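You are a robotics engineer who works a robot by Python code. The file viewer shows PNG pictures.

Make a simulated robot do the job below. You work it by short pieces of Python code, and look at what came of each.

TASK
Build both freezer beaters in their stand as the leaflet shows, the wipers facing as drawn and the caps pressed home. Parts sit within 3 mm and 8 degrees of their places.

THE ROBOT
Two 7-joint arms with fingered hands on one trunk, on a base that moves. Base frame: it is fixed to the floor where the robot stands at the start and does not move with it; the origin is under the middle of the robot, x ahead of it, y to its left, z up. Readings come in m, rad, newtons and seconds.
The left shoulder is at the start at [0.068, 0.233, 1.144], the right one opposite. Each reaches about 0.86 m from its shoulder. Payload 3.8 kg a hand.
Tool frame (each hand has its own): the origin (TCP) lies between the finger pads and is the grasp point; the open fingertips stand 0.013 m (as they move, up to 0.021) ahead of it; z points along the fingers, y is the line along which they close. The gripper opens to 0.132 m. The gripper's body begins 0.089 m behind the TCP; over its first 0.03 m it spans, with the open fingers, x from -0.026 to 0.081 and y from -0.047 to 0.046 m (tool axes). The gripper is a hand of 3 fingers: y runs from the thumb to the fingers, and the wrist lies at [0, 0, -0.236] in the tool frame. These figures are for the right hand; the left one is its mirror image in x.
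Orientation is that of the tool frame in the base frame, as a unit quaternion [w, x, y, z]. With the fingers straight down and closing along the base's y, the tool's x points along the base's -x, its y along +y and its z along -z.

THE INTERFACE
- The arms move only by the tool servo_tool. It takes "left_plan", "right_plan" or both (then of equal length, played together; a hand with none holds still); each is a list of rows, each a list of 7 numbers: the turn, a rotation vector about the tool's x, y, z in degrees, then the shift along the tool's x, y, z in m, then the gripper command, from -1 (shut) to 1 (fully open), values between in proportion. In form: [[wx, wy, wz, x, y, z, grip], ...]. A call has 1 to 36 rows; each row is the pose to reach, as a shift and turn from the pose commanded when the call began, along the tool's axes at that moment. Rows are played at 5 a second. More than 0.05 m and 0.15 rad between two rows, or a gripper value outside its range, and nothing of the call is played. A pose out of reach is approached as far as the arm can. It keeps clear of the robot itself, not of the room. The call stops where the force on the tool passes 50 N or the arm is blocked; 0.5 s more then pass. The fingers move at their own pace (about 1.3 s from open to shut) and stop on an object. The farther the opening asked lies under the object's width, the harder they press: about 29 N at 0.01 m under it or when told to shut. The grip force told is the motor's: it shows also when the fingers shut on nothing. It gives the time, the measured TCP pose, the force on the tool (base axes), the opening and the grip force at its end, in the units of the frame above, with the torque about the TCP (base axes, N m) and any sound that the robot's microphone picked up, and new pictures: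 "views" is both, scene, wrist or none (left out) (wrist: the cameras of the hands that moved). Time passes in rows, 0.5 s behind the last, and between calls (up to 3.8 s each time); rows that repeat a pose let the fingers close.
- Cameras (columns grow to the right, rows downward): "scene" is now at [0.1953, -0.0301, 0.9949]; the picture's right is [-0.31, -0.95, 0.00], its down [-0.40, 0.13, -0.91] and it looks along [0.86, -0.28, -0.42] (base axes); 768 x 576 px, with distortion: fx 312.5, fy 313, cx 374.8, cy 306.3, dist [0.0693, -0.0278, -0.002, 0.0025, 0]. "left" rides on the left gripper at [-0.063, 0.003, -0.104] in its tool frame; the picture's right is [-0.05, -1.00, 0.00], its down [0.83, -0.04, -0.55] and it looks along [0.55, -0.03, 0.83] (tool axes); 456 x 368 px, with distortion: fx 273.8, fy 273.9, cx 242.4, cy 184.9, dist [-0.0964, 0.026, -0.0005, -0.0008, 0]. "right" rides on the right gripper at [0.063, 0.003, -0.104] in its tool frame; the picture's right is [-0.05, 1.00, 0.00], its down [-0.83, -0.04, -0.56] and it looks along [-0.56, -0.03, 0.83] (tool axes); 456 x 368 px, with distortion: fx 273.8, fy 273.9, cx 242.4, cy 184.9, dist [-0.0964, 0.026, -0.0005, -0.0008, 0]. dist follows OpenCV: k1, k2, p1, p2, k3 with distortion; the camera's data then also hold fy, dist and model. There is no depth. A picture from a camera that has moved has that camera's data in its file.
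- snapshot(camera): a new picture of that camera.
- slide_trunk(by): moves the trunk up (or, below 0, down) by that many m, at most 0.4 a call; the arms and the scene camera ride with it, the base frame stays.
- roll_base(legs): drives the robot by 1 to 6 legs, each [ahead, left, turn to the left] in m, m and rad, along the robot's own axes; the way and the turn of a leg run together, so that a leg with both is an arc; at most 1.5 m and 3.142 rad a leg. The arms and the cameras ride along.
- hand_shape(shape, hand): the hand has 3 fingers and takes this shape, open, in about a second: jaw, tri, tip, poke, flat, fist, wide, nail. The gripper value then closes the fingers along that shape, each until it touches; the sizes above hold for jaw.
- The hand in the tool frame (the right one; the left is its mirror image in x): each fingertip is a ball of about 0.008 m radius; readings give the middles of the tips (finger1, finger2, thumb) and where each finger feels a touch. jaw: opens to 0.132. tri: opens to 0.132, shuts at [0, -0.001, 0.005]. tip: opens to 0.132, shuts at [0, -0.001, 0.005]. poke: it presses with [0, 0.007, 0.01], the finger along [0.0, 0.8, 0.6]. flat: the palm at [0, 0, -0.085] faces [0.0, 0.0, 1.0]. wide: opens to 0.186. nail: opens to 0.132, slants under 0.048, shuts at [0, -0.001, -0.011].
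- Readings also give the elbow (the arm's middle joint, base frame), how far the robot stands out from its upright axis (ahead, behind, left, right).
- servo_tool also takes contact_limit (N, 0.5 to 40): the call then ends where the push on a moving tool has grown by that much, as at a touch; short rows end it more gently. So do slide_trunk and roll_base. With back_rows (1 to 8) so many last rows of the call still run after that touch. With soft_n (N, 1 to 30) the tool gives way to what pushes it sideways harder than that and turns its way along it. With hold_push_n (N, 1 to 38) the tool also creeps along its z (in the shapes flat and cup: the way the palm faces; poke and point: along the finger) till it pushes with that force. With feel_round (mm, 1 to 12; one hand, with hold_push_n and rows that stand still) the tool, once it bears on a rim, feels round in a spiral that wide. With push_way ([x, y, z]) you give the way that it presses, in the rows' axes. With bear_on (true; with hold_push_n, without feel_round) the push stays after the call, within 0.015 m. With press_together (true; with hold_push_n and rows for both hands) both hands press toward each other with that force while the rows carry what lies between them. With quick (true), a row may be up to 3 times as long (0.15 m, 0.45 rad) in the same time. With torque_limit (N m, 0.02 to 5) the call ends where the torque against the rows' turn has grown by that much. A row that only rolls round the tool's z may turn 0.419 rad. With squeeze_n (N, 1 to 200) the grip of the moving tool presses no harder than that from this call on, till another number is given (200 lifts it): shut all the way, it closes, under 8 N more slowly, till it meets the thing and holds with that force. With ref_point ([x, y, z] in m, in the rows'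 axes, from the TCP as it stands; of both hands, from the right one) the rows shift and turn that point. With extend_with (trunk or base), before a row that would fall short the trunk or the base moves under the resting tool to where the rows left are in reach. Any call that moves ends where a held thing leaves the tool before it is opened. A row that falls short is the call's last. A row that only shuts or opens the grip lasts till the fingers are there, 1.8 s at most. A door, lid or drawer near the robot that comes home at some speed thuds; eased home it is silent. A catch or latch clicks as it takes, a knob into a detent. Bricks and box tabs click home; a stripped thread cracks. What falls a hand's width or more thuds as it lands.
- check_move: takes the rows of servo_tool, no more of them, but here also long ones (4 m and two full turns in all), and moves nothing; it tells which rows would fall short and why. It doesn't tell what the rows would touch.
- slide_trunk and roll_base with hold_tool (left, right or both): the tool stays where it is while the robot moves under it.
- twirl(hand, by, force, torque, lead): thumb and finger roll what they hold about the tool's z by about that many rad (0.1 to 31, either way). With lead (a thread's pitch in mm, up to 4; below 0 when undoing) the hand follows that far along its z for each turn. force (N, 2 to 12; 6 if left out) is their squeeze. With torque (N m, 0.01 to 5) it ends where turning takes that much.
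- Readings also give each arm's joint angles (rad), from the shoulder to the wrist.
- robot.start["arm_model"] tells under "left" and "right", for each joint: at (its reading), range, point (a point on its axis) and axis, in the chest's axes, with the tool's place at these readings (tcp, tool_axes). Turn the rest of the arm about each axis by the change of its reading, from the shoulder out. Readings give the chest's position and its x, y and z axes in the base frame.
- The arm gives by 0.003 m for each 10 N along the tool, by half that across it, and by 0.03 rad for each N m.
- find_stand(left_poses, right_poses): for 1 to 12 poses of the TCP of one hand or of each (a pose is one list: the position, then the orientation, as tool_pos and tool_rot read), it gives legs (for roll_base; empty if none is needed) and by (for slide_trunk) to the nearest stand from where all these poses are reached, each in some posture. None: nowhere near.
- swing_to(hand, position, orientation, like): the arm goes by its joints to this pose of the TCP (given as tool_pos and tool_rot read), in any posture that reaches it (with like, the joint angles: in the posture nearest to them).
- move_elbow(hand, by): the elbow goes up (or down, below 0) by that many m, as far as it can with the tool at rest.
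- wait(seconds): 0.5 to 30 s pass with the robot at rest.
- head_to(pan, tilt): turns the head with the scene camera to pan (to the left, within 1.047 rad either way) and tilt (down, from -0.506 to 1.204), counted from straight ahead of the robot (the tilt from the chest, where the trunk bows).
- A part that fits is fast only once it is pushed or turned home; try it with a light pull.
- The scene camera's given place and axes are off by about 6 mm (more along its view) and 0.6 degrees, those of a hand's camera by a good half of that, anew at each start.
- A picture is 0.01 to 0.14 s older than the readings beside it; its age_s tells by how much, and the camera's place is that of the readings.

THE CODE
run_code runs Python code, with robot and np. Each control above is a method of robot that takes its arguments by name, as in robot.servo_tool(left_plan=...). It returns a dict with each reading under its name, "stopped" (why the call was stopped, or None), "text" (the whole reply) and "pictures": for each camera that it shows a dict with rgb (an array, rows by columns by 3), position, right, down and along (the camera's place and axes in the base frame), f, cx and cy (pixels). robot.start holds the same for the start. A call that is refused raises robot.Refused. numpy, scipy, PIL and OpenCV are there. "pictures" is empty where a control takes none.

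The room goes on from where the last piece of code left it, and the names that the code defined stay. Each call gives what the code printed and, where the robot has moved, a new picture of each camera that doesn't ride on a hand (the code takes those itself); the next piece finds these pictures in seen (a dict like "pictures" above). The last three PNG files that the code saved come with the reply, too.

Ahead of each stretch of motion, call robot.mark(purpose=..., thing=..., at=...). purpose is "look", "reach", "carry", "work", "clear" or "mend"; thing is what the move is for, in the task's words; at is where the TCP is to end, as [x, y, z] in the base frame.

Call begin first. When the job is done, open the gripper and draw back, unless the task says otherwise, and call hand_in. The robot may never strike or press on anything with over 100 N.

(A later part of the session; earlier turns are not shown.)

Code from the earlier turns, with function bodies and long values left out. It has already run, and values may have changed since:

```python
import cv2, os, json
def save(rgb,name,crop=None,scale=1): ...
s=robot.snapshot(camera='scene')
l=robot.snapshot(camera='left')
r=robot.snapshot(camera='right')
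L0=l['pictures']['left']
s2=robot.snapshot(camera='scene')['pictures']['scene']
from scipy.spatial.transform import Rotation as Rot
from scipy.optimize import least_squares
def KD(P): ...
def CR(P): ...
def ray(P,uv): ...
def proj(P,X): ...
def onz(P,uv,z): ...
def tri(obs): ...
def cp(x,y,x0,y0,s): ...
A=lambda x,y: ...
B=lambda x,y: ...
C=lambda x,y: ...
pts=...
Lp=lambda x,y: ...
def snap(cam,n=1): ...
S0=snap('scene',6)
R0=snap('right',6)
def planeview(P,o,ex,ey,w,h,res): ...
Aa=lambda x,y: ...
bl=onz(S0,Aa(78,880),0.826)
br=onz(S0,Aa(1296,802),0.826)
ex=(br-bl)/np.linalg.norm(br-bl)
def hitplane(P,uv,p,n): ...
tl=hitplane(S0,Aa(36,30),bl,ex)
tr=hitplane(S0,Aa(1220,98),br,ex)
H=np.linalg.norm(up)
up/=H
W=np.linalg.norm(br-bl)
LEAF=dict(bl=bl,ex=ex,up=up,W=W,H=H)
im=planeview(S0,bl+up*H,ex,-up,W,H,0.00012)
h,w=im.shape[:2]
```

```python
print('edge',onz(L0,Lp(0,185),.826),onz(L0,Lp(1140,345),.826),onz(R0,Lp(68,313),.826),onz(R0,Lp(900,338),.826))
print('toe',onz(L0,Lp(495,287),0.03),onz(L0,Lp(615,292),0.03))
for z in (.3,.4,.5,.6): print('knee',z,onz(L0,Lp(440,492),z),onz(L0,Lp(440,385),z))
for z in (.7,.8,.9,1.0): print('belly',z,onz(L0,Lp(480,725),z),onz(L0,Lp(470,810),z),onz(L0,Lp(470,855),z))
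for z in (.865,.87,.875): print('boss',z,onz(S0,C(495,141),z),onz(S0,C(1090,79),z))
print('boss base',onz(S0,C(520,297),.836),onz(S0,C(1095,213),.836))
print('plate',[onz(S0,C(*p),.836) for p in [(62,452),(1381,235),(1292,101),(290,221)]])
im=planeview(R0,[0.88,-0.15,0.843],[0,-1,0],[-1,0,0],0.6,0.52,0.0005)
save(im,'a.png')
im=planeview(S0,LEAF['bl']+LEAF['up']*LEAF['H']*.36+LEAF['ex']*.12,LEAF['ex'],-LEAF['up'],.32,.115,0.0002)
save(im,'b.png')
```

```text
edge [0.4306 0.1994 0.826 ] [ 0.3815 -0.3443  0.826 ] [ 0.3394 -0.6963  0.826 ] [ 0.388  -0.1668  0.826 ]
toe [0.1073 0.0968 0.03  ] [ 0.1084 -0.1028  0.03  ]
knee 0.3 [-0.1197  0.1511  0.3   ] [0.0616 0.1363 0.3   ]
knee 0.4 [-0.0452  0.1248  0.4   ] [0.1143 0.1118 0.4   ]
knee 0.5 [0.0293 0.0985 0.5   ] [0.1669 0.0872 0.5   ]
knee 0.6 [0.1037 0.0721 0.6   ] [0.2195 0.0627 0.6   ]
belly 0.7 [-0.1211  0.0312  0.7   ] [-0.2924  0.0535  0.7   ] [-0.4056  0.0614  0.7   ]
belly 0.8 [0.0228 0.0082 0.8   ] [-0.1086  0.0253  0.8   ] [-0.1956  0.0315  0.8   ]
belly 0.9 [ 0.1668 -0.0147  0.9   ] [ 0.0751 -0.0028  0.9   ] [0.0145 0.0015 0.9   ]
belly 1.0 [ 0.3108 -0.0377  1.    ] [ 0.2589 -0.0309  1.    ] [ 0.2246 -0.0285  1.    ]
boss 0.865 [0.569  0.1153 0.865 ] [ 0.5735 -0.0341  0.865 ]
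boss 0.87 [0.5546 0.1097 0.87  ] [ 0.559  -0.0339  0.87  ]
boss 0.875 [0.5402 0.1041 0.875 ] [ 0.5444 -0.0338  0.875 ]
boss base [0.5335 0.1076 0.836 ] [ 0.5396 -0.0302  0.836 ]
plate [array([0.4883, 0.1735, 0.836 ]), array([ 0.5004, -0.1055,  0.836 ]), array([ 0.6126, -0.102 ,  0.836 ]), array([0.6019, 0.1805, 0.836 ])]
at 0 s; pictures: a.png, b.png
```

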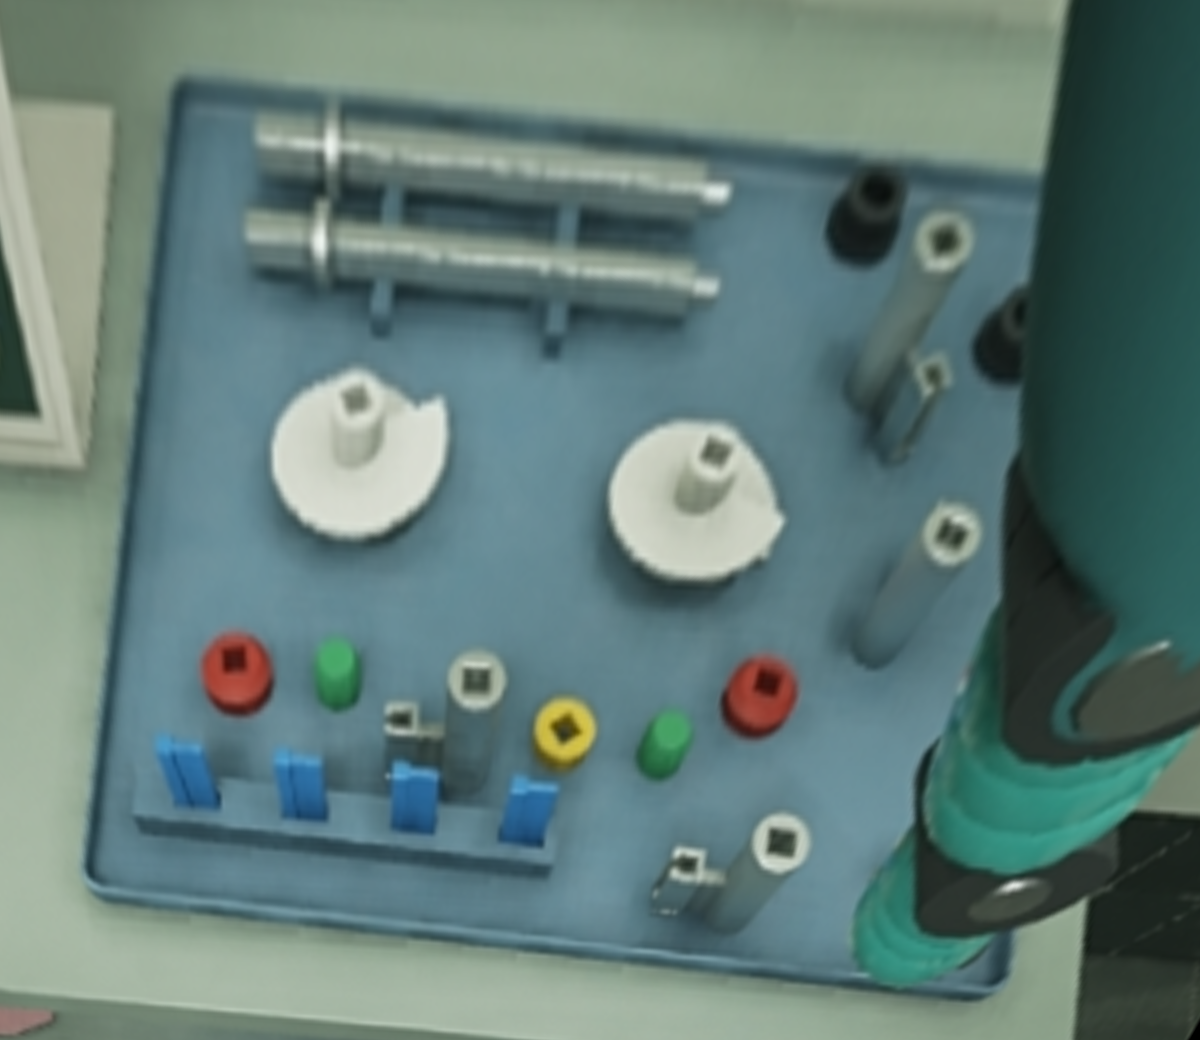

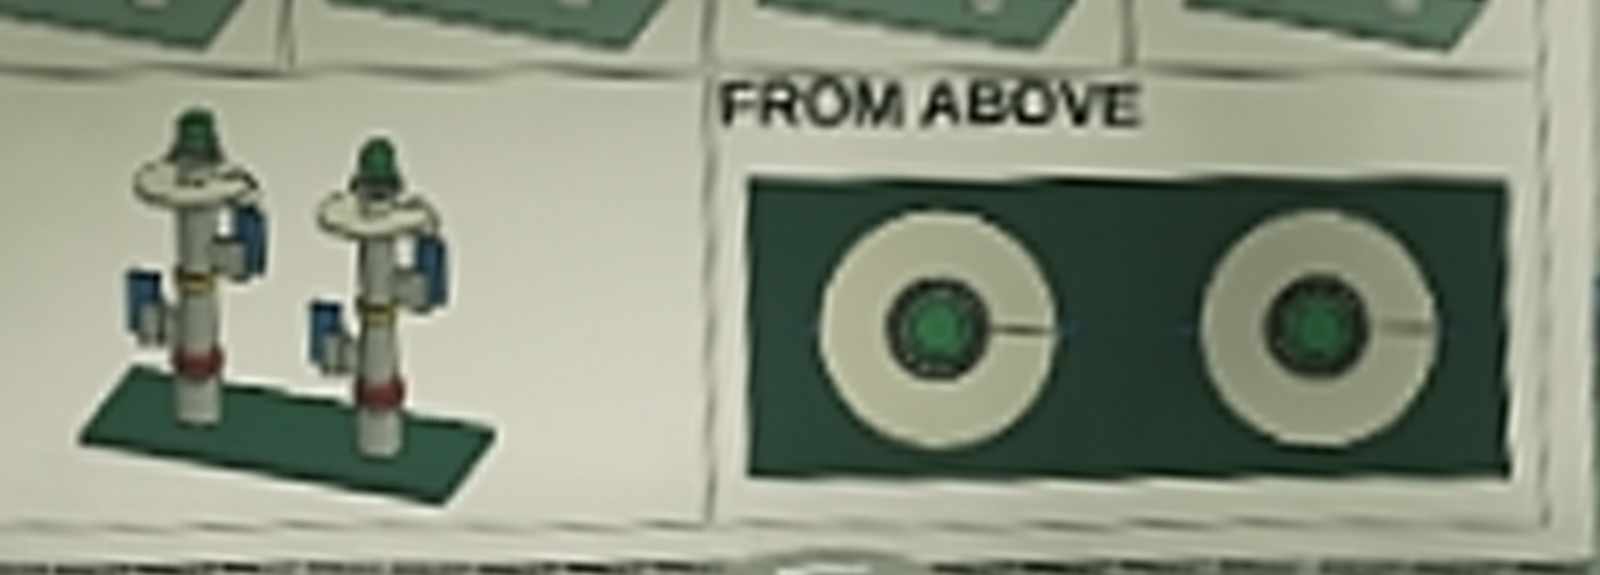

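```python
AM=robot.start['arm_model']
def q2R(q): return Rot.from_quat([q[1],q[2],q[3],q[0]]).as_matrix()
def R2q(R):
    x,y,z,w=Rot.from_matrix(R).as_quat(); return [float(w),float(x),float(y),float(z)]
def rv(v): return Rot.from_rotvec(v).as_matrix()
def Rz(d): return rv([0,0,np.radians(d)])
def Ry(d): return rv([0,np.radians(d),0])
def Rx(d): return rv([np.radians(d),0,0])
RD=np.diag([-1.,1,-1])
def fk(h,q,chest,full=False):
    m=AM[h];R=np.eye(3);t=np.zeros(3);pts=[];axs=[]
    for i in range(7):
        a=np.array(m['axis'][i]);a=a/np.linalg.norm(a);p=np.array(m['point'][i])
        pts.append(R@p+t);axs.append(R@a)
        Ri=rv(a*(q[i]-m['at'][i]));t=R@(p-Ri@p)+t;R=R@Ri
    cp_,cR=chest
    P=cp_+cR@(R@np.array(m['tcp'])+t);RR=cR@R@np.array(m['tool_axes']).T
    if full: return P,RR,[cp_+cR@p for p in pts],[cR@a for a in axs]
    return P,RR
def chest_of(r): return np.array(r['chest position']),np.array(r['chest axes']).T
ST=robot.start
print(fk('right',ST['right_joint angles'],chest_of(ST),True))
print(fk('left',ST['left_joint angles'],chest_of(ST),True))
def pose(p,R): return [float(x) for x in p]+R2q(R)
tests=[pose([0.55,0.107,1.10],RD),pose([0.79,-0.59,0.845],RD),pose([0.72,-0.66,0.845],RD),pose([0.46,-0.61,0.84],RD),pose([0.79,-0.38,0.85],Rz(90)@RD),pose([0.47,-0.24,0.87],Rz(90)@RD),pose([0.55,0.14,0.93],Rz(-90)@RD)]
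print(robot.find_stand(right_poses=tests)['text'])
for t in tests: print(t[:3],robot.find_stand(right_poses=[t])['text'])
```

```text
(array([ 0.2717, -0.3454,  1.1195]), array([[-1.    ,  0.0015,  0.0008],
       [ 0.0015,  1.    ,  0.0009],
       [-0.0008,  0.0009, -1.    ]]), [array([ 0.0426, -0.1734,  1.1209]), array([ 0.0481, -0.2422,  1.1196]), array([ 0.0576, -0.3357,  1.1425]), array([ 0.1009, -0.547 ,  1.2153]), array([ 0.1652, -0.4959,  1.2717]), array([ 0.2715, -0.3456,  1.3558]), array([ 0.2716, -0.3456,  1.3008])], [array([ 0.1017, -0.9553,  0.2775]), array([-0.993 , -0.0805,  0.0867]), array([ 0.0989, -0.9669,  0.2352]), array([-0.7004,  0.1003,  0.7067]), array([0.5256, 0.7424, 0.4155]), array([-0.8161,  0.5778, -0.0001]), array([ 0.0008,  0.0009, -1.    ])])
(array([ 0.4347, -0.069 ,  1.0287]), array([[-0.9999, -0.0012,  0.0012],
       [-0.0012,  1.    ,  0.0002],
       [-0.0012,  0.0001, -0.9999]]), [array([0.0426, 0.1744, 1.1209]), array([0.0688, 0.234 , 1.1438]), array([0.1615, 0.2396, 1.1711]), array([0.3789, 0.2233, 1.2365]), array([0.4159, 0.1319, 1.2513]), array([ 0.4344, -0.0691,  1.265 ]), array([ 0.4344, -0.069 ,  1.2101])], [array([-0.1017, -0.9553, -0.2775]), array([-0.2609, -0.2436,  0.9341]), array([-0.9574, -0.0587, -0.2827]), array([ 0.2851, -0.0393, -0.9576]), array([-0.0917,  0.9935, -0.0681]), array([0.9957, 0.092 , 0.0013]), array([-0.0012, -0.0002,  1.    ])])
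legs: None
by: None
[0.55, 0.107, 1.1] legs: [[0.075, 0.15, 0.0], [0.0, 0.0, 0.262]]
by: 0.0
[0.79, -0.59, 0.845] legs: [[0.075, -0.375, 0.0], [0.0, 0.0, 1.047]]
by: 0.0
[0.72, -0.66, 0.845] legs: [[0.075, -0.375, 0.0], [0.0, 0.0, 0.524]]
by: 0.0
[0.46, -0.61, 0.84] legs: [[0.075, 0.0, 0.0]]
by: 0.0
[0.79, -0.38, 0.85] legs: [[0.075, -0.15, 0.0], [0.0, 0.0, 1.047]]
by: 0.0
[0.47, -0.24, 0.87] legs: []
by: 0.0
[0.55, 0.14, 0.93] legs: [[0.0, 0.15, 0.0], [0.0, 0.0, 0.262]]
by: 0.0
at 0 s; pictures: scene
```

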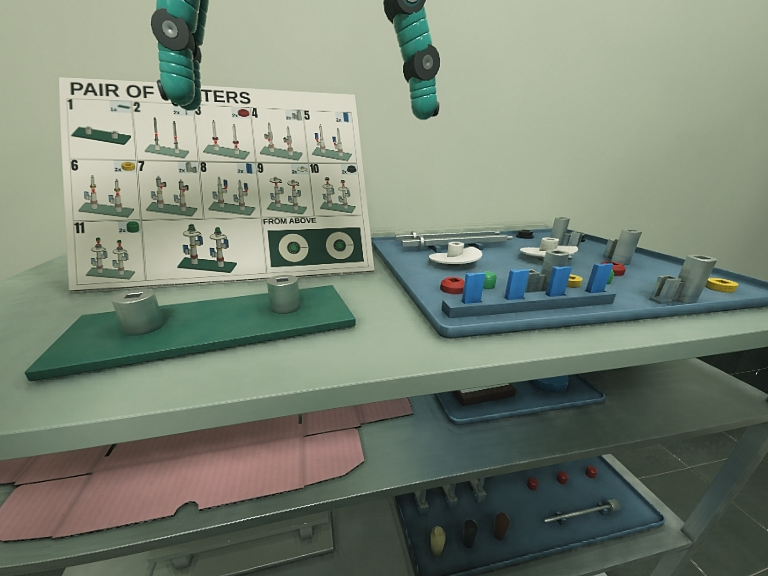

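```python
def jac(h,q,chest):
    P,R,pts,axs=fk(h,q,chest,True)
    J=np.zeros((6,7))
    for i in range(7): J[:3,i]=np.cross(axs[i],P-pts[i]);J[3:,i]=axs[i]
    return P,R,J
def ik(h,p,R,chest,q0,it=80):
    rg=np.array(AM[h]['range']);q=np.array(q0,float);mid=rg.mean(1);hw=(rg[:,1]-rg[:,0])/2
    for k in range(it):
        P,Rc,J=jac(h,q,chest)
        e=np.r_[p-P,0.3*Rot.from_matrix(R@Rc.T).as_rotvec()];J=J.copy();J[3:]*=0.3
        u=(q-mid)/hw
        Jp=J.T@np.linalg.inv(J@J.T+1e-4*np.eye(6))
        dq=Jp@e+((np.eye(7)-Jp@J)@(-0.25*u**7/hw) if k<it-10 else 0)
        n=np.abs(dq).max()
        if n>0.3:dq*=0.3/n
        q=np.clip(q+dq,rg[:,0],rg[:,1])
    P,Rc=fk(h,q,chest)
    err=np.linalg.norm(p-P)+0.3*Rot.from_matrix(R@Rc.T).magnitude()
    return q,err,np.minimum(q-rg[:,0],rg[:,1]-q)
CH0=chest_of(ST)
def chest_at(x,y,hd,dz=0): return np.array([x,y,dz])+Rz(hd)@CH0[0],Rz(hd)@CH0[1]
def RC(camhead,tilt=0):
    # right hand: fingers down, camera (tool +x) toward heading camhead; tilt leans the body toward the camera side
    return Rz(camhead-180)@RD@Ry(-tilt)
print(RC(0),RC(0,20)[:,2])
keys={'Ltop':([0.55,0.107,1.11],-45),'Rtop':([0.556,-0.033,1.11],-45),'Lwip':([0.55,0.147,0.93],90),'Rwip':([0.556,0.007,0.93],90),'Rwip2':([0.556,-0.073,1.02],-90),'blk1':([0.79,-0.59,0.84],-60),'blk2':([0.72,-0.665,0.84],-60),'yel2':([0.46,-0.61,0.84],-90),'w1':([0.48,-0.24,0.87],-95),'w4':([0.46,-0.41,0.87],-95),'w1up':([0.48,-0.24,1.0],-95),'w4up':([0.46,-0.41,1.0],-95),'hA':([0.435,-0.52,0.88],-90),'sh2':([0.795,-0.39,0.85],-95)}
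q0=[1.2,1.0,1.0,1.3,0.5,1.4,0]
import time
for st in [(0.075,-0.1,20),(0.1,-0.1,20),(0.1,-0.1,30),(0.12,-0.1,15),(0.12,-0.12,25),(0.14,-0.1,15),(0.1,-0.05,0),(0.1,0,10)]:
    ch=chest_at(*st);out=[]
    for k,(p,c) in keys.items():
        q,e,m=ik('right',np.array(p),RC(c),ch,q0,50)
        out.append(f"{k}:{e*1000:.0f}/{m.min():.2f}({m.argmin()+1})")
    print(st,' '.join(out))
```

```text
[[ 1.  0.  0.]
 [ 0. -1.  0.]
 [ 0.  0. -1.]] [-0.342  -0.     -0.9397]
(0.075, -0.1, 20) Ltop:6/0.00(2) Rtop:2/0.00(2) Lwip:0/0.30(6) Rwip:1263/0.00(4) Rwip2:9/0.00(2) blk1:23/0.00(4) blk2:0/0.27(4) yel2:0/0.47(3) w1:131/0.00(2) w4:0/0.07(4) w1up:18/0.00(2) w4up:0/0.12(4) hA:0/0.23(4) sh2:0/0.46(6)
(0.1, -0.1, 20) Ltop:17/0.00(2) Rtop:8/0.00(2) Lwip:0/0.36(6) Rwip:1119/0.08(6) Rwip2:12/0.00(2) blk1:0/0.34(4) blk2:0/0.52(6) yel2:0/0.46(3) w1:177/0.00(2) w4:7/0.00(4) w1up:54/0.00(2) w4up:0/0.04(4) hA:0/0.16(4) sh2:0/0.47(6)
(0.1, -0.1, 30) Ltop:5/0.00(2) Rtop:3/0.00(2) Lwip:0/0.23(6) Rwip:1101/0.07(6) Rwip2:10/0.00(2) blk1:0/0.50(6) blk2:0/0.39(3) yel2:0/0.44(3) w1:91/0.00(4) w4:34/0.00(4) w1up:48/0.00(4) w4up:0/0.00(4) hA:0/0.18(4) sh2:0/0.49(6)
(0.12, -0.1, 15) Ltop:0/0.31(6) Rtop:0/0.33(6) Lwip:0/0.38(6) Rwip:0/0.28(6) Rwip2:226/0.00(2) blk1:0/0.51(6) blk2:0/0.53(6) yel2:0/0.47(4) w1:275/0.00(2) w4:23/0.00(4) w1up:144/0.00(2) w4up:0/0.02(4) hA:0/0.13(4) sh2:0/0.46(6)
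(0.12, -0.12, 25) Ltop:16/0.00(2) Rtop:28/0.00(1) Lwip:0/0.36(6) Rwip:557/0.00(4) Rwip2:20/0.00(1) blk1:0/0.53(6) blk2:0/0.46(3) yel2:0/0.41(4) w1:124/0.00(2) w4:87/0.00(4) w1up:49/0.00(2) w4up:46/0.00(4) hA:0/0.07(4) sh2:0/0.48(6)
(0.14, -0.1, 15) Ltop:0/0.32(6) Rtop:0/0.34(6) Lwip:0/0.39(6) Rwip:0/0.38(6) Rwip2:375/0.00(2) blk1:0/0.52(6) blk2:0/0.54(3) yel2:0/0.42(4) w1:290/0.00(2) w4:63/0.00(4) w1up:153/0.00(2) w4up:25/0.00(4) hA:0/0.08(4) sh2:0/0.46(6)
(0.1, -0.05, 0) Ltop:0/0.27(6) Rtop:0/0.33(6) Lwip:0/0.39(6) Rwip:0/0.35(6) Rwip2:292/0.00(2) blk1:1261/0.13(6) blk2:1319/0.12(6) yel2:0/0.56(6) w1:308/0.00(2) w4:0/0.20(2) w1up:55/0.00(2) w4up:0/0.26(2) hA:0/0.40(4) sh2:16/0.00(4)
(0.1, 0, 10) Ltop:0/0.32(6) Rtop:0/0.30(6) Lwip:0/0.36(6) Rwip:1233/0.00(4) Rwip2:10/0.00(2) blk1:79/0.39(4) blk2:68/0.04(4) yel2:0/0.48(3) w1:0/0.05(2) w4:0/0.25(4) w1up:0/0.06(2) w4up:0/0.30(4) hA:0/0.48(4) sh2:0/0.47(6)
at 0 s; pictures: none, as the robot has not moved
```

```python
def rod(a,t):
    K=np.array([[0,-a[2],a[1]],[a[2],0,-a[0]],[-a[1],a[0],0]]);return np.eye(3)+np.sin(t)*K+(1-np.cos(t))*K@K
for h in AM:
    AM[h]['ax']=[np.array(a)/np.linalg.norm(a) for a in AM[h]['axis']];AM[h]['pt']=[np.array(a) for a in AM[h]['point']]
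def fk(h,q,chest,full=False):
    m=AM[h];R=chest[1].copy();t=chest[0].copy();pts=[];axs=[]
    for i in range(7):
        a=m['ax'][i];p=m['pt'][i]
        pts.append(R@p+t);axs.append(R@a)
        Ri=rod(a,q[i]-m['at'][i]);t=R@(p-Ri@p)+t;R=R@Ri
    P=R@np.array(m['tcp'])+t;RR=R@np.array(m['tool_axes']).T
    return (P,RR,pts,axs) if full else (P,RR)
def jac(h,q,chest):
    P,R,pts,axs=fk(h,q,chest,True)
    axs=np.array(axs);return P,R,np.vstack([np.cross(axs,P-np.array(pts)).T,axs.T])
def logR(R):
    return cv2.Rodrigues(R)[0][:,0]
def ik(h,p,R,chest,q0,it=40,pw=0.15):
    rg=np.array(AM[h]['range']);q=np.array(q0,float);mid=rg.mean(1);hw=(rg[:,1]-rg[:,0])/2
    for k in range(it):
        P,Rc,J=jac(h,q,chest)
        e=np.r_[p-P,0.3*logR(R@Rc.T)];J[3:]*=0.3
        u=(q-mid)/hw;w=np.ones(7)
        for rep in range(2):
            Jw=J*w;Jp=(w[:,None]*J.T)@np.linalg.inv(Jw@J.T+3e-4*np.eye(6))
            dq=Jp@e+((np.eye(7)-Jp@J)@(-pw*w*u**5) if k<it-8 else 0)
            bad=(np.abs(u)>0.995)&(dq*u>0)
            if not bad.any():break
            w[bad]=1e-6
        n=np.abs(dq).max()
        if n>0.35:dq*=0.35/n
        q=np.clip(q+dq,rg[:,0],rg[:,1])
    P,Rc=fk(h,q,chest)
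    return q,np.linalg.norm(p-P)+0.3*np.linalg.norm(logR(R@Rc.T)),np.minimum(q-rg[:,0],rg[:,1]-q)
def ikbest(h,p,R,chest):
    best=None;sg=1 if h=='right' else -1
    for s0 in ([0.3,1.8,0.85,2.0,-0.9,1.8,0],[1.5,1.0,1.2,1.3,0.5,1.5,0],[2.17,0.53,1.28,1.5,1.28,1.6,0],[0.6,1.2,0.6,1.5,0,1.2,0]):
        for j7 in (-1.5,1.5):
            s=np.array(s0,float);s[6]=j7
            if h=='left': s[[2,4]]*=-1
            q,e,m=ik(h,np.array(p,float),R,chest,s)
            sc=e*100-min(m.min(),0.3)
            if best is None or sc<best[0]:best=(sc,q,e,m)
            if best[0]<-0.25: return best[1:]
    return best[1:]
t0=time.time()
for st in [(0.1,-0.1,20),(0.12,-0.1,15),(0.14,-0.1,5),(0.1,-0.05,0),(0.1,0,10),(0,0,0)]:
    ch=chest_at(*st);out=[]
    for k,(p,c) in keys.items():
        q,e,m=ikbest('right',np.array(p),RC(c),ch)
        out.append(f"{k}:{e*1000:.0f}/{m.min():.2f}({m.argmin()+1})")
    print(st,' '.join(out),time.time()-t0)
print(np.array(ST['chest axes']),CH0[1])
```

```text
(0.1, -0.1, 20) Ltop:0/0.31(6) Rtop:0/0.31(6) Lwip:0/0.52(6) Rwip:0/0.52(6) Rwip2:0/0.33(6) blk1:0/0.33(4) blk2:0/0.49(6) yel2:0/0.43(1) w1:0/0.11(4) w4:0/0.06(4) w1up:0/0.17(4) w4up:0/0.13(4) hA:0/0.20(4) sh2:0/0.50(6) 2.4168541431427
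(0.12, -0.1, 15) Ltop:0/0.31(6) Rtop:0/0.33(6) Lwip:0/0.52(6) Rwip:0/0.54(6) Rwip2:0/0.35(6) blk1:0/0.50(6) blk2:0/0.51(6) yel2:0/0.47(6) w1:0/0.11(4) w4:0/0.04(4) w1up:0/0.18(4) w4up:0/0.12(4) hA:0/0.17(4) sh2:0/0.49(6) 4.779538631439209
(0.14, -0.1, 5) Ltop:0/0.27(6) Rtop:0/0.35(6) Lwip:0/0.45(2) Rwip:0/0.55(6) Rwip2:0/0.39(6) blk1:0/0.30(4) blk2:0/0.50(6) yel2:0/0.51(4) w1:0/0.07(4) w4:0/0.10(4) w1up:0/0.13(2) w4up:0/0.17(4) hA:0/0.19(4) sh2:0/0.50(2) 6.90130090713501
(0.1, -0.05, 0) Ltop:0/0.28(6) Rtop:0/0.34(6) Lwip:0/0.48(2) Rwip:0/0.53(6) Rwip2:0/0.35(6) blk1:80/0.40(4) blk2:56/0.39(4) yel2:0/0.69(6) w1:0/0.25(4) w4:0/0.35(4) w1up:0/0.29(4) w4up:0/0.40(4) hA:0/0.47(4) sh2:16/0.29(4) 9.043073177337646
(0.1, 0, 10) Ltop:0/0.33(6) Rtop:0/0.31(6) Lwip:0/0.53(6) Rwip:0/0.51(6) Rwip2:0/0.30(6) blk1:75/0.35(4) blk2:64/0.35(4) yel2:0/0.53(6) w1:0/0.21(4) w4:0/0.32(4) w1up:0/0.25(4) w4up:0/0.30(4) hA:0/0.43(6) sh2:0/0.48(6) 10.587612628936768
(0, 0, 0) Ltop:0/0.15(6) Rtop:0/0.30(6) Lwip:0/0.43(2) Rwip:0/0.48(6) Rwip2:0/0.30(6) blk1:194/0.35(4) blk2:170/0.35(4) yel2:0/0.57(6) w1:0/0.49(6) w4:0/0.37(2) w1up:0/0.37(6) w4up:0/0.28(2) hA:0/0.34(2) sh2:129/0.00(4) 12.971910953521729
[[ 0.9389  0.     -0.3441]
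 [ 0.      1.      0.    ]
 [ 0.3441  0.      0.9389]] [[ 0.9389  0.      0.3441]
 [ 0.      1.      0.    ]
 [-0.3441  0.      0.9389]]
at 0 s; pictures: none, as the robot has not moved
```

```python
from scipy.spatial.transform import Slerp
def RSHAFT(head,tilt):
    # hand holding an upright shaft: fingers point to heading 'head', tilt below level, camera above
    z=np.array([np.cos(np.radians(tilt)),0,-np.sin(np.radians(tilt))]);x=np.array([np.sin(np.radians(tilt)),0,np.cos(np.radians(tilt))])
    return Rz(head)@np.array([x,np.cross(z,x),z]).T
for st in [(0.1,-0.07,15),(0.11,-0.05,12),(0.11,-0.1,20)]:
    ch=chest_at(*st);print(st)
    for nm,p,R in [('pick1',[0.748,-0.385,0.85],RC(-96.4,15)),('pick2',[0.795,-0.39,0.85],RC(-96.4,15)),('L',[0.55,0.107,0.96],RSHAFT(92.5,15)),('R',[0.556,-0.033,0.96],RSHAFT(92.5,15)),('Lup',[0.55,0.107,1.01],RSHAFT(92.5,15)),('Rup',[0.556,-0.033,1.01],RSHAFT(92.5,15)),('Rfw',[0.556,-0.033,1.01],RSHAFT(2.5,15)),
       ('hD',[0.704,-0.591,0.88],RC(-90)),('blk1',[0.79,-0.59,0.84],RC(-90)),('blk2',[0.72,-0.665,0.84],RC(-90)),('w1',[0.48,-0.24,0.87],RC(-96))]:
        q,e,m=ikbest('right',p,R,ch);print(' ',nm,f"{e*1000:.0f}",np.round(q,2),np.round(fk('right',q,ch,True)[2][3],3))
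```

```text
(0.1, -0.07, 15)
  pick1 0 [ 1.09  1.37 -0.69  1.2  -1.43  1.43  0.42] [ 0.45  -0.513  1.092]
  pick2 0 [ 1.81  0.53  2.    0.85  1.73  1.59 -0.64] [ 0.551 -0.273  1.116]
  L 0 [ 0.81  0.4  -0.26  1.97 -1.84  1.09 -2.13] [ 0.407 -0.322  0.86 ]
  R 0 [ 0.62  0.96 -0.23  2.08 -1.26  0.83 -2.38] [ 0.393 -0.491  0.939]
  Lup 0 [ 0.91  0.46 -0.26  2.02 -1.82  1.1  -1.98] [ 0.439 -0.323  0.886]
  Rup 0 [ 0.72  1.08 -0.25  2.13 -1.19  0.78 -2.28] [ 0.415 -0.503  0.982]
  Rfw 0 [ 0.55 -0.2  -0.69  2.42 -1.05 -1.57  1.95] [ 0.249 -0.18   0.817]
  hD 0 [ 0.93  1.57 -0.62  1.01 -1.51  1.52 -0.04] [ 0.408 -0.55   1.129]
  blk1 26 [ 1.45  1.27 -1.34  0.39 -1.28  1.41 -0.31] [ 0.495 -0.461  1.113]
  blk2 5 [ 1.42  1.13  1.85  0.19  1.87  1.51 -0.75] [ 0.481 -0.48   1.102]
  w1 0 [-0.65  2.3   0.8   2.36 -1.45  0.99  1.54] [ 0.417 -0.484  1.268]
(0.11, -0.05, 12)
  pick1 0 [ 1.89  0.38  2.02  1.18  1.7   1.6  -0.86] [ 0.548 -0.223  1.126]
  pick2 0 [ 1.81  0.52  1.99  0.8   1.74  1.6  -0.64] [ 0.55  -0.274  1.115]
  L 0 [ 0.8   0.38 -0.27  1.99 -1.82  1.12 -2.15] [ 0.4   -0.313  0.857]
  R 0 [ 0.63  0.93 -0.23  2.08 -1.24  0.89 -2.4 ] [ 0.382 -0.48   0.934]
  Lup 0 [ 0.91  0.44 -0.27  2.04 -1.8   1.12 -1.99] [ 0.433 -0.317  0.884]
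  Rup 0 [ 0.72  1.06 -0.24  2.13 -1.16  0.83 -2.3 ] [ 0.404 -0.493  0.975]
  Rfw 0 [ 0.51 -0.2  -0.72  2.46 -1.02 -1.55  1.92] [ 0.242 -0.171  0.815]
  hD 0 [ 1.05  1.52 -0.7   0.94 -1.54  1.54 -0.09] [ 0.411 -0.534  1.125]
  blk1 34 [ 1.6   0.88  1.84  0.38  1.76  1.5  -0.72] [ 0.52 -0.4   1.1 ]
  blk2 16 [ 1.49  1.04  1.86  0.32  1.82  1.51 -0.84] [ 0.489 -0.453  1.098]
  w1 0 [-0.65  2.29  0.8   2.36 -1.45  0.98  1.49] [ 0.404 -0.48   1.268]
(0.11, -0.1, 20)
  pick1 0 [ 0.87  1.5  -0.57  1.39 -1.37  1.35  0.53] [ 0.462 -0.548  1.106]
  pick2 0 [ 1.09  1.38 -0.7   1.11 -1.41  1.42  0.4 ] [ 0.496 -0.513  1.095]
  L 0 [ 0.77  0.39 -0.25  2.03 -1.94  1.07 -2.05] [ 0.428 -0.331  0.854]
  R 0 [ 0.55  1.03 -0.24  2.18 -1.33  0.7  -2.28] [ 0.426 -0.516  0.952]
  Lup 0 [ 0.88  0.46 -0.25  2.08 -1.93  1.08 -1.89] [ 0.463 -0.33   0.881]
  Rup 0 [ 0.65  1.16 -0.24  2.22 -1.26  0.65 -2.17] [ 0.449 -0.526  0.997]
  Rfw 0 [ 0.54 -0.22 -0.72  2.39 -1.16 -1.59  1.98] [ 0.262 -0.19   0.819]
  hD 0 [ 0.37  1.7  -0.18  1.22 -1.4   1.44  0.08] [ 0.407 -0.586  1.15 ]
  blk1 0 [ 1.14  1.36 -0.7   0.56 -1.66  1.51 -0.2 ] [ 0.505 -0.503  1.096]
  blk2 0 [ 0.64  1.5  -0.28  0.78 -1.61  1.51 -0.24] [ 0.439 -0.566  1.097]
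  w1 0 [-0.64  2.27  0.8   2.44 -1.5   1.    1.7 ] [ 0.457 -0.492  1.266]
at 0 s; pictures: none, as the robot has not moved
```

```python
LAST=dict(ST)
CMD={}
def upd(r):
    global LAST
    LAST=r
    return r
def meas(h,r=None):
    r=r or LAST
    return np.array(r[h+'_tool_pos']),q2R(r[h+'_tool_rot'])
def brief(r,h='right'):
    print('t',r['time_s'],'stopped',r['stopped'])
    for k in r:
        if k.startswith(h+'_') and k not in (h+'_shape',): print(' ',k,r[k])
    for k in r:
        if not (k.startswith('left_') or k.startswith('right_')) and k not in ('text','pictures','time_s','stopped','stands out','head pan, tilt','chest axes'): print(' ',k,r[k])
robot.mark(purpose='reach',thing='shaft',at=[0.748,-0.395,0.85])
th=np.radians(14);d=Rz(-7)@np.array([0.101,-0.062,0])
r=upd(robot.roll_base(legs=[[float(d[0]),float(d[1]),float(th+0.004)]]))
print(r['text'])
S1=snap('scene',3);L1=snap('left',3);R1=snap('right',3)
save(L1['rgb'],'l.png',None,2.5);save(R1['rgb'],'r.png',None,2.5)
```

```text
time_s: 1.9
left_tool_pos: [0.5391, -0.021, 1.0284]
left_tool_rot: [0.0, -0.125, 0.992, 0.001]
left_wrist_force: [-0.5, -0.4, 0.3]
left_ft_torque: [0.01, -0.01, 0.01]
left_width: 0.1319
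left_grip_force: 0.0
left_shape: jaw
left_fingertips: [[-0.0114, 0.0743, 0.0057], [0.0127, 0.074, 0.0047], [-0.0001, -0.0745, 0.0042]]
left_joint angles: [2.173, 0.534, -1.285, 1.522, -1.288, 1.639, -0.091]
left_elbow: [0.4138, 0.2488, 1.236]
right_tool_pos: [0.449, -0.3287, 1.1207]
right_tool_rot: [0.002, -0.124, 0.992, 0.0]
right_wrist_force: [-0.4, 0.2, -0.9]
right_ft_torque: [0.01, -0.01, -0.01]
right_width: 0.1319
right_grip_force: 0.0
right_shape: jaw
right_fingertips: [[0.0115, 0.0742, 0.0053], [-0.0125, 0.0736, 0.0054], [-0.0005, -0.0746, 0.0041]]
right_joint angles: [0.276, 1.827, 0.846, 2.175, -0.89, 1.998, 2.527]
right_elbow: [0.3315, -0.5653, 1.2158]
trunk travel left (down, up): [-0.424, 0.057]
robot x, y, heading: [0.1029, -0.0595, 0.253]
stands out: [0.521, 0.28, 0.307, 0.618]
chest position: [0.1246, -0.0537, 1.1271]
chest axes: [[0.9102, 0.2311, -0.3436], [-0.2462, 0.9692, -0.0002], [0.333, 0.0848, 0.9391]]
head pan, tilt: [-0.314, 0.431]
at 2 s; pictures: scene, l.png, r.png
```

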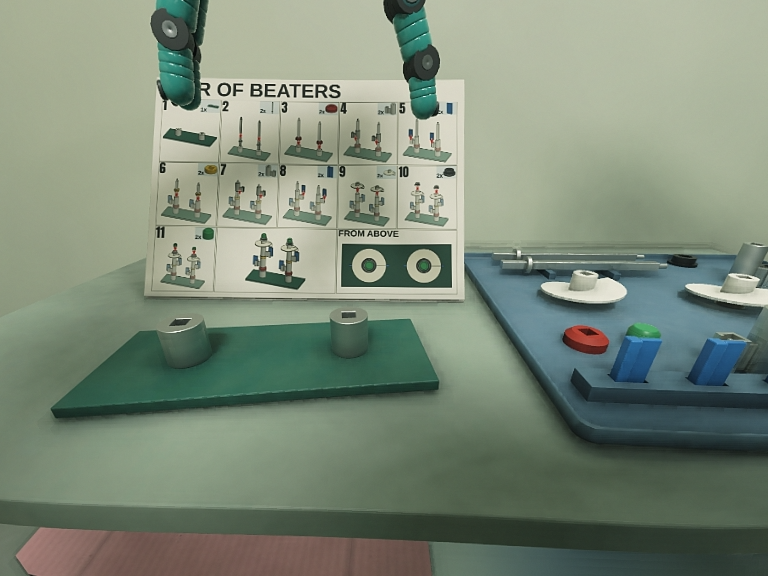

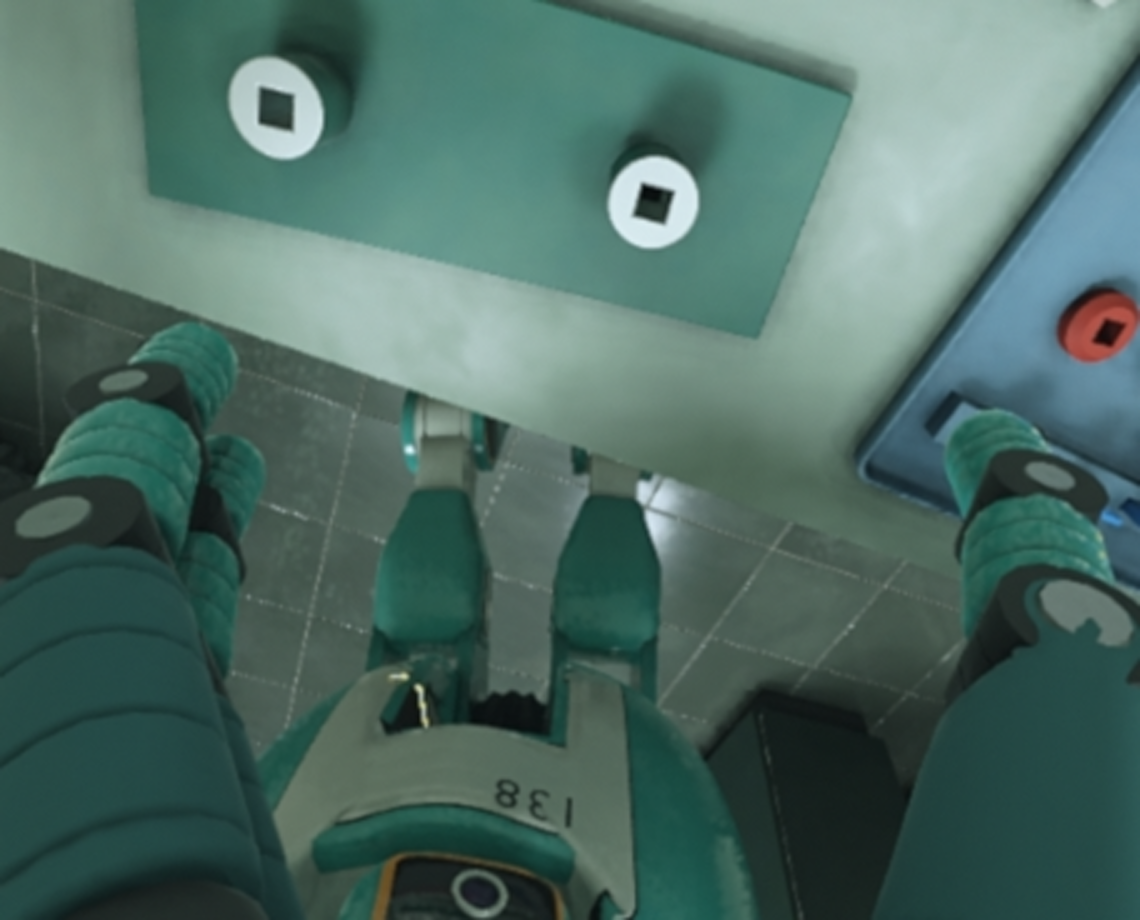

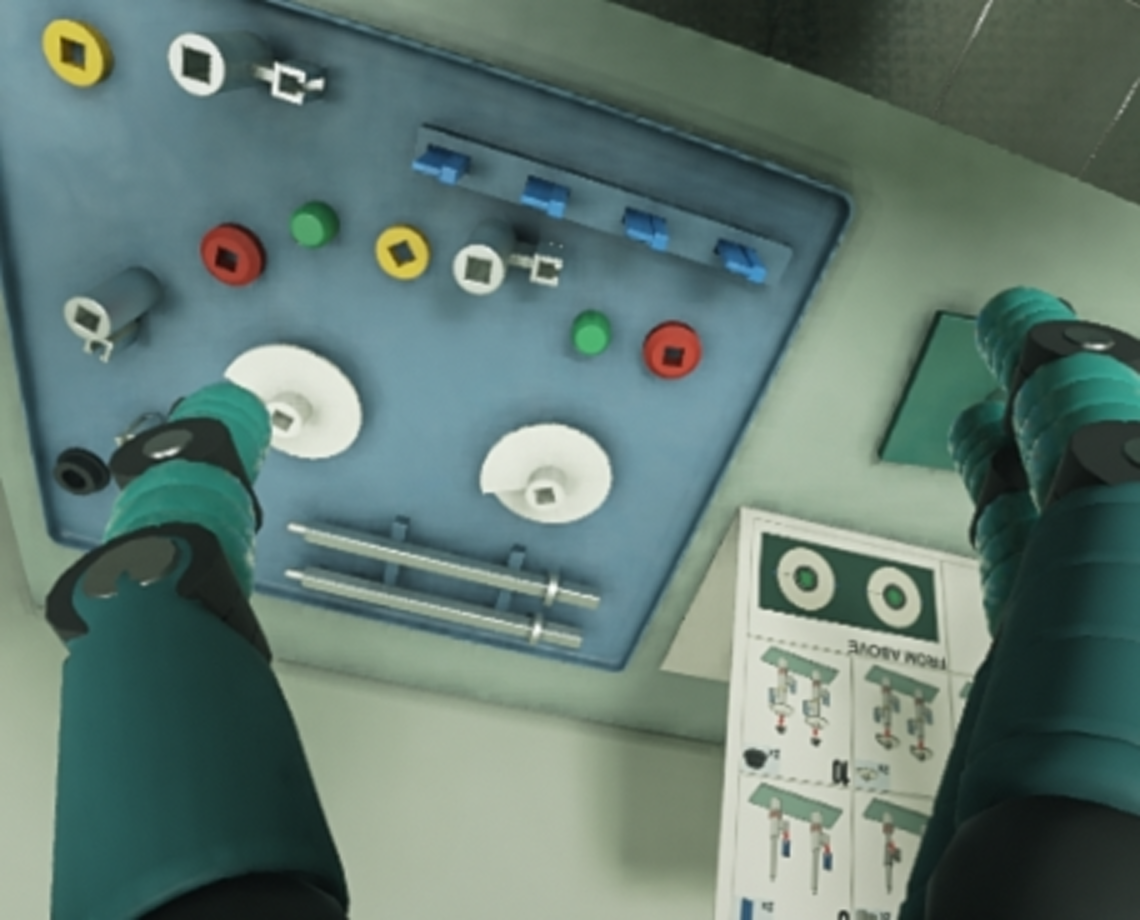

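```python
from scipy.ndimage import map_coordinates, gaussian_filter1d
def samp(P,uv):
    im=P.setdefault('_f',P['rgb'].astype(np.float32))
    sh=uv.shape[:-1];u=uv.reshape(-1,2)
    return np.stack([map_coordinates(im[...,c],[u[:,1],u[:,0]],order=3 if False else 1,mode='nearest') for c in range(3)],-1).reshape(*sh,3)
def edges(P,X,N,w=2.5,pol=0,cw=None):
    # X: model points, N: outward directions (3D); returns measured uv, image normals, strength
    uv=proj(P,X);T=np.cross(N,[0,0,1.]) if N.ndim==2 and np.abs(N[:,2]).max()<1e-9 else None
    return uv
def find_edges(P,X,T,N,w=2.5,pol=0,cw=None):
    uv=proj(P,X);t=proj(P,X+1e-4*T)-uv;t/=np.linalg.norm(t,axis=1)[:,None]
    n=np.c_[-t[:,1],t[:,0]];sg=np.sign(((proj(P,X+1e-4*N)-uv)*n).sum(1));n*=sg[:,None]
    s=np.arange(-w-1.5,w+1.501,0.125)
    pr=samp(P,uv[:,None,:]+s[None,:,None]*n[:,None,:])
    g=gaussian_filter1d(pr,4,axis=1,order=1)*8
    if cw is not None: gg=g@np.array(cw,float);gg=gg*pol if pol else np.abs(gg)
    elif pol: gg=g.mean(2)*pol
    else: gg=np.linalg.norm(g,axis=2)/1.732
    gm=np.where(np.abs(s)[None,:]<=w,gg,-1e9);i=gm.argmax(1);k=np.arange(len(i))
    a,b,c=gg[k,i-1],gg[k,i],gg[k,i+1];off=np.clip(0.5*(a-c)/np.minimum(a-2*b+c,-1e-6),-1,1)
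    ok=(b>=a)&(b>=c)&(uv[:,0]>2)&(uv[:,1]>2)&(uv[:,0]<P['rgb'].shape[1]-3)&(uv[:,1]<P['rgb'].shape[0]-3)
    return uv+(s[i]+off*.125)[:,None]*n,n,np.where(ok,b,0)
def circ(c,r,a0=0,a1=360,n=40,R=np.eye(3)):
    a=np.radians(np.linspace(a0,a1,n,endpoint=False));N=np.c_[np.cos(a),np.sin(a),0*a];T=np.c_[-np.sin(a),np.cos(a),0*a]
    return np.array(c)+r*N@R.T,T@R.T,N@R.T
def sq(c,a,yaw,n=7,R=np.eye(3),fr=0.7,sides=(0,1,2,3),b=None):
    X=[];T=[];N=[];b=a if b is None else b
    for k in sides:
        Rk=R@Rz(yaw+90*k);d,e=(a,b) if k%2==0 else (b,a)
        for u in np.linspace(-fr,fr,n): X.append(np.array(c)+Rk@[d/2,u*e/2,0]);T.append(Rk[:,1]);N.append(Rk[:,0])
    return np.array(X),np.array(T),np.array(N)
def seg(p0,p1,N,n=10):
    p0=np.array(p0,float);p1=np.array(p1,float);t=(p1-p0)/np.linalg.norm(p1-p0)
    return np.linspace(p0,p1,n),np.tile(t,(n,1)),np.tile(np.array(N,float),(n,1))
def fitmodel(model,x0,sig,ws=(3,2,1.2),thr=4,verbose=False):
    # model(x)-> list of (P,(X,T,N),pol[,cw])
    x=np.array(x0,float);x0=x.copy();sig=np.array(sig,float)
    for w in ws:
        M=[find_edges(c[0],*c[1],w,c[2],c[3] if len(c)>3 else None) for c in model(x)]
        def res(z):
            xx=x0+z*sig
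            return np.concatenate([((proj(c[0],c[1][0])-m[0])*m[1]).sum(1)*np.clip((m[2]-thr)/thr,0,1)/0.3 for c,m in zip(model(xx),M)]+[z])
        o=least_squares(res,(x-x0)/sig,loss='soft_l1');x=x0+o.x*sig
    rr=o.fun[:-len(x)]*0.3;used=np.concatenate([m[2]>thr for m in M])
    fitmodel.M=M;fitmodel.sd=np.sqrt(np.diag(np.linalg.inv(o.jac.T@o.jac)))*sig
    return x,(round(float(np.sqrt((rr[used]**2).mean())),2) if used.any() else None,int(used.sum()),len(used))
def overlay(P,curves,center=None,half=40,scale=8,M=None):
    allp=np.vstack([proj(P,c) for c in curves]) if curves else None
    c=np.array(center) if center is not None else (allp.min(0)+allp.max(0))/2
    hx,hy=(half,half) if np.isscalar(half) else half
    x0,y0=int(c[0]-hx),int(c[1]-hy)
    A_=np.array([[scale,0,(-x0+.5)*scale-.5],[0,scale,(-y0+.5)*scale-.5]],float)
    im=cv2.warpAffine(P['rgb'],A_,(int(2*hx*scale),int(2*hy*scale)),flags=cv2.INTER_CUBIC)
    if curves:
        for p in allp@A_[:,:2].T+A_[:,2]: cv2.circle(im,(int(round(p[0])),int(round(p[1]))),1,(255,0,255),-1)
    return im
def tile(ims,cols):
    h=max(i.shape[0] for i in ims);w=max(i.shape[1] for i in ims);rows=(len(ims)+cols-1)//cols
    o=np.zeros((h*rows,w*cols,3),np.uint8)
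    for k,i in enumerate(ims): o[k//cols*h:k//cols*h+i.shape[0],k%cols*w:k%cols*w+i.shape[1]]=i
    return o
def fitpart(P,c,r,a,yaw,usecirc=True,ws=(3,2,1.2),sigyaw=20):
    z=c[2]
    def model(x):
        o=[(P,sq([x[0],x[1],z],x[3],x[4]),1)]
        if usecirc:o.append((P,circ([x[0],x[1],z],x[2]),0))
        return o
    x,info=fitmodel(model,[c[0],c[1],r,a,yaw],[.01,.01,.003,.002,sigyaw],ws)
    return x,info,overlay(P,[m[1][0] for m in model(x)],half=25,scale=6)
ims=[]
for nm,P,uv,z,r_,yaw in [('bL',L1,Lp(276,108),.871,.016,2.5),('bR',L1,Lp(653,203),.871,.016,2.5),('bL',S1,(181,321),.871,.016,2.5),('bR',S1,(349,315),.871,.016,2.5),('bL',S0,C(495,141),.871,.016,2.5),('bR',S0,C(1090,79),.871,.016,2.5),
   ('hA',R1,Lp(197,64),.883,.013,-10),('hB',R1,Lp(478,269),.883,.013,-3),('hC',R1,Lp(87,319),.883,.013,-30),('y1',R1,Lp(401,253),.842,.015,40),('y2',R1,Lp(73,54),.842,.015,10),('d1',R1,Lp(544,495),.865,.012,30)]:
    x,info,im=fitpart(P,onz(P,uv,z),r_,.013,yaw);ims.append(im);print(nm,x,info)
save(tile(ims,4),'a.png')
```

```text
bL [0.5442 0.0996 0.0166 0.0122 2.1507] (0.09, 68, 68)
bR [ 0.5512 -0.0371  0.0165  0.0122  3.2645] (0.11, 68, 68)
bL [0.546  0.1078 0.0176 0.0127 2.9501] (0.35, 51, 68)
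bR [ 0.5512 -0.0337  0.0174  0.0124  1.3722] (0.22, 65, 68)
bL [ 0.5505  0.1088  0.0187  0.0128 -3.7529] (0.45, 58, 68)
bR [ 0.5558 -0.0335  0.0182  0.0124  6.6975] (0.42, 63, 68)
hA [ 0.433  -0.5184  0.0125  0.0124 -6.6163] (0.14, 68, 68)
hB [ 0.5051 -0.3832  0.0127  0.0124 -2.3402] (0.13, 68, 68)
hC [  0.5699  -0.5943   0.0127   0.0121 -24.1523] (0.23, 67, 68)
y1 [ 0.5179 -0.4319  0.0146  0.012  31.8998] (0.1, 68, 68)
y2 [ 0.4432 -0.603   0.0147  0.012  -9.9322] (0.1, 68, 68)
d1 [ 0.6527 -0.329   0.0066  0.012  21.0694] (0.27, 68, 68)
at 2 s; pictures: a.png
```

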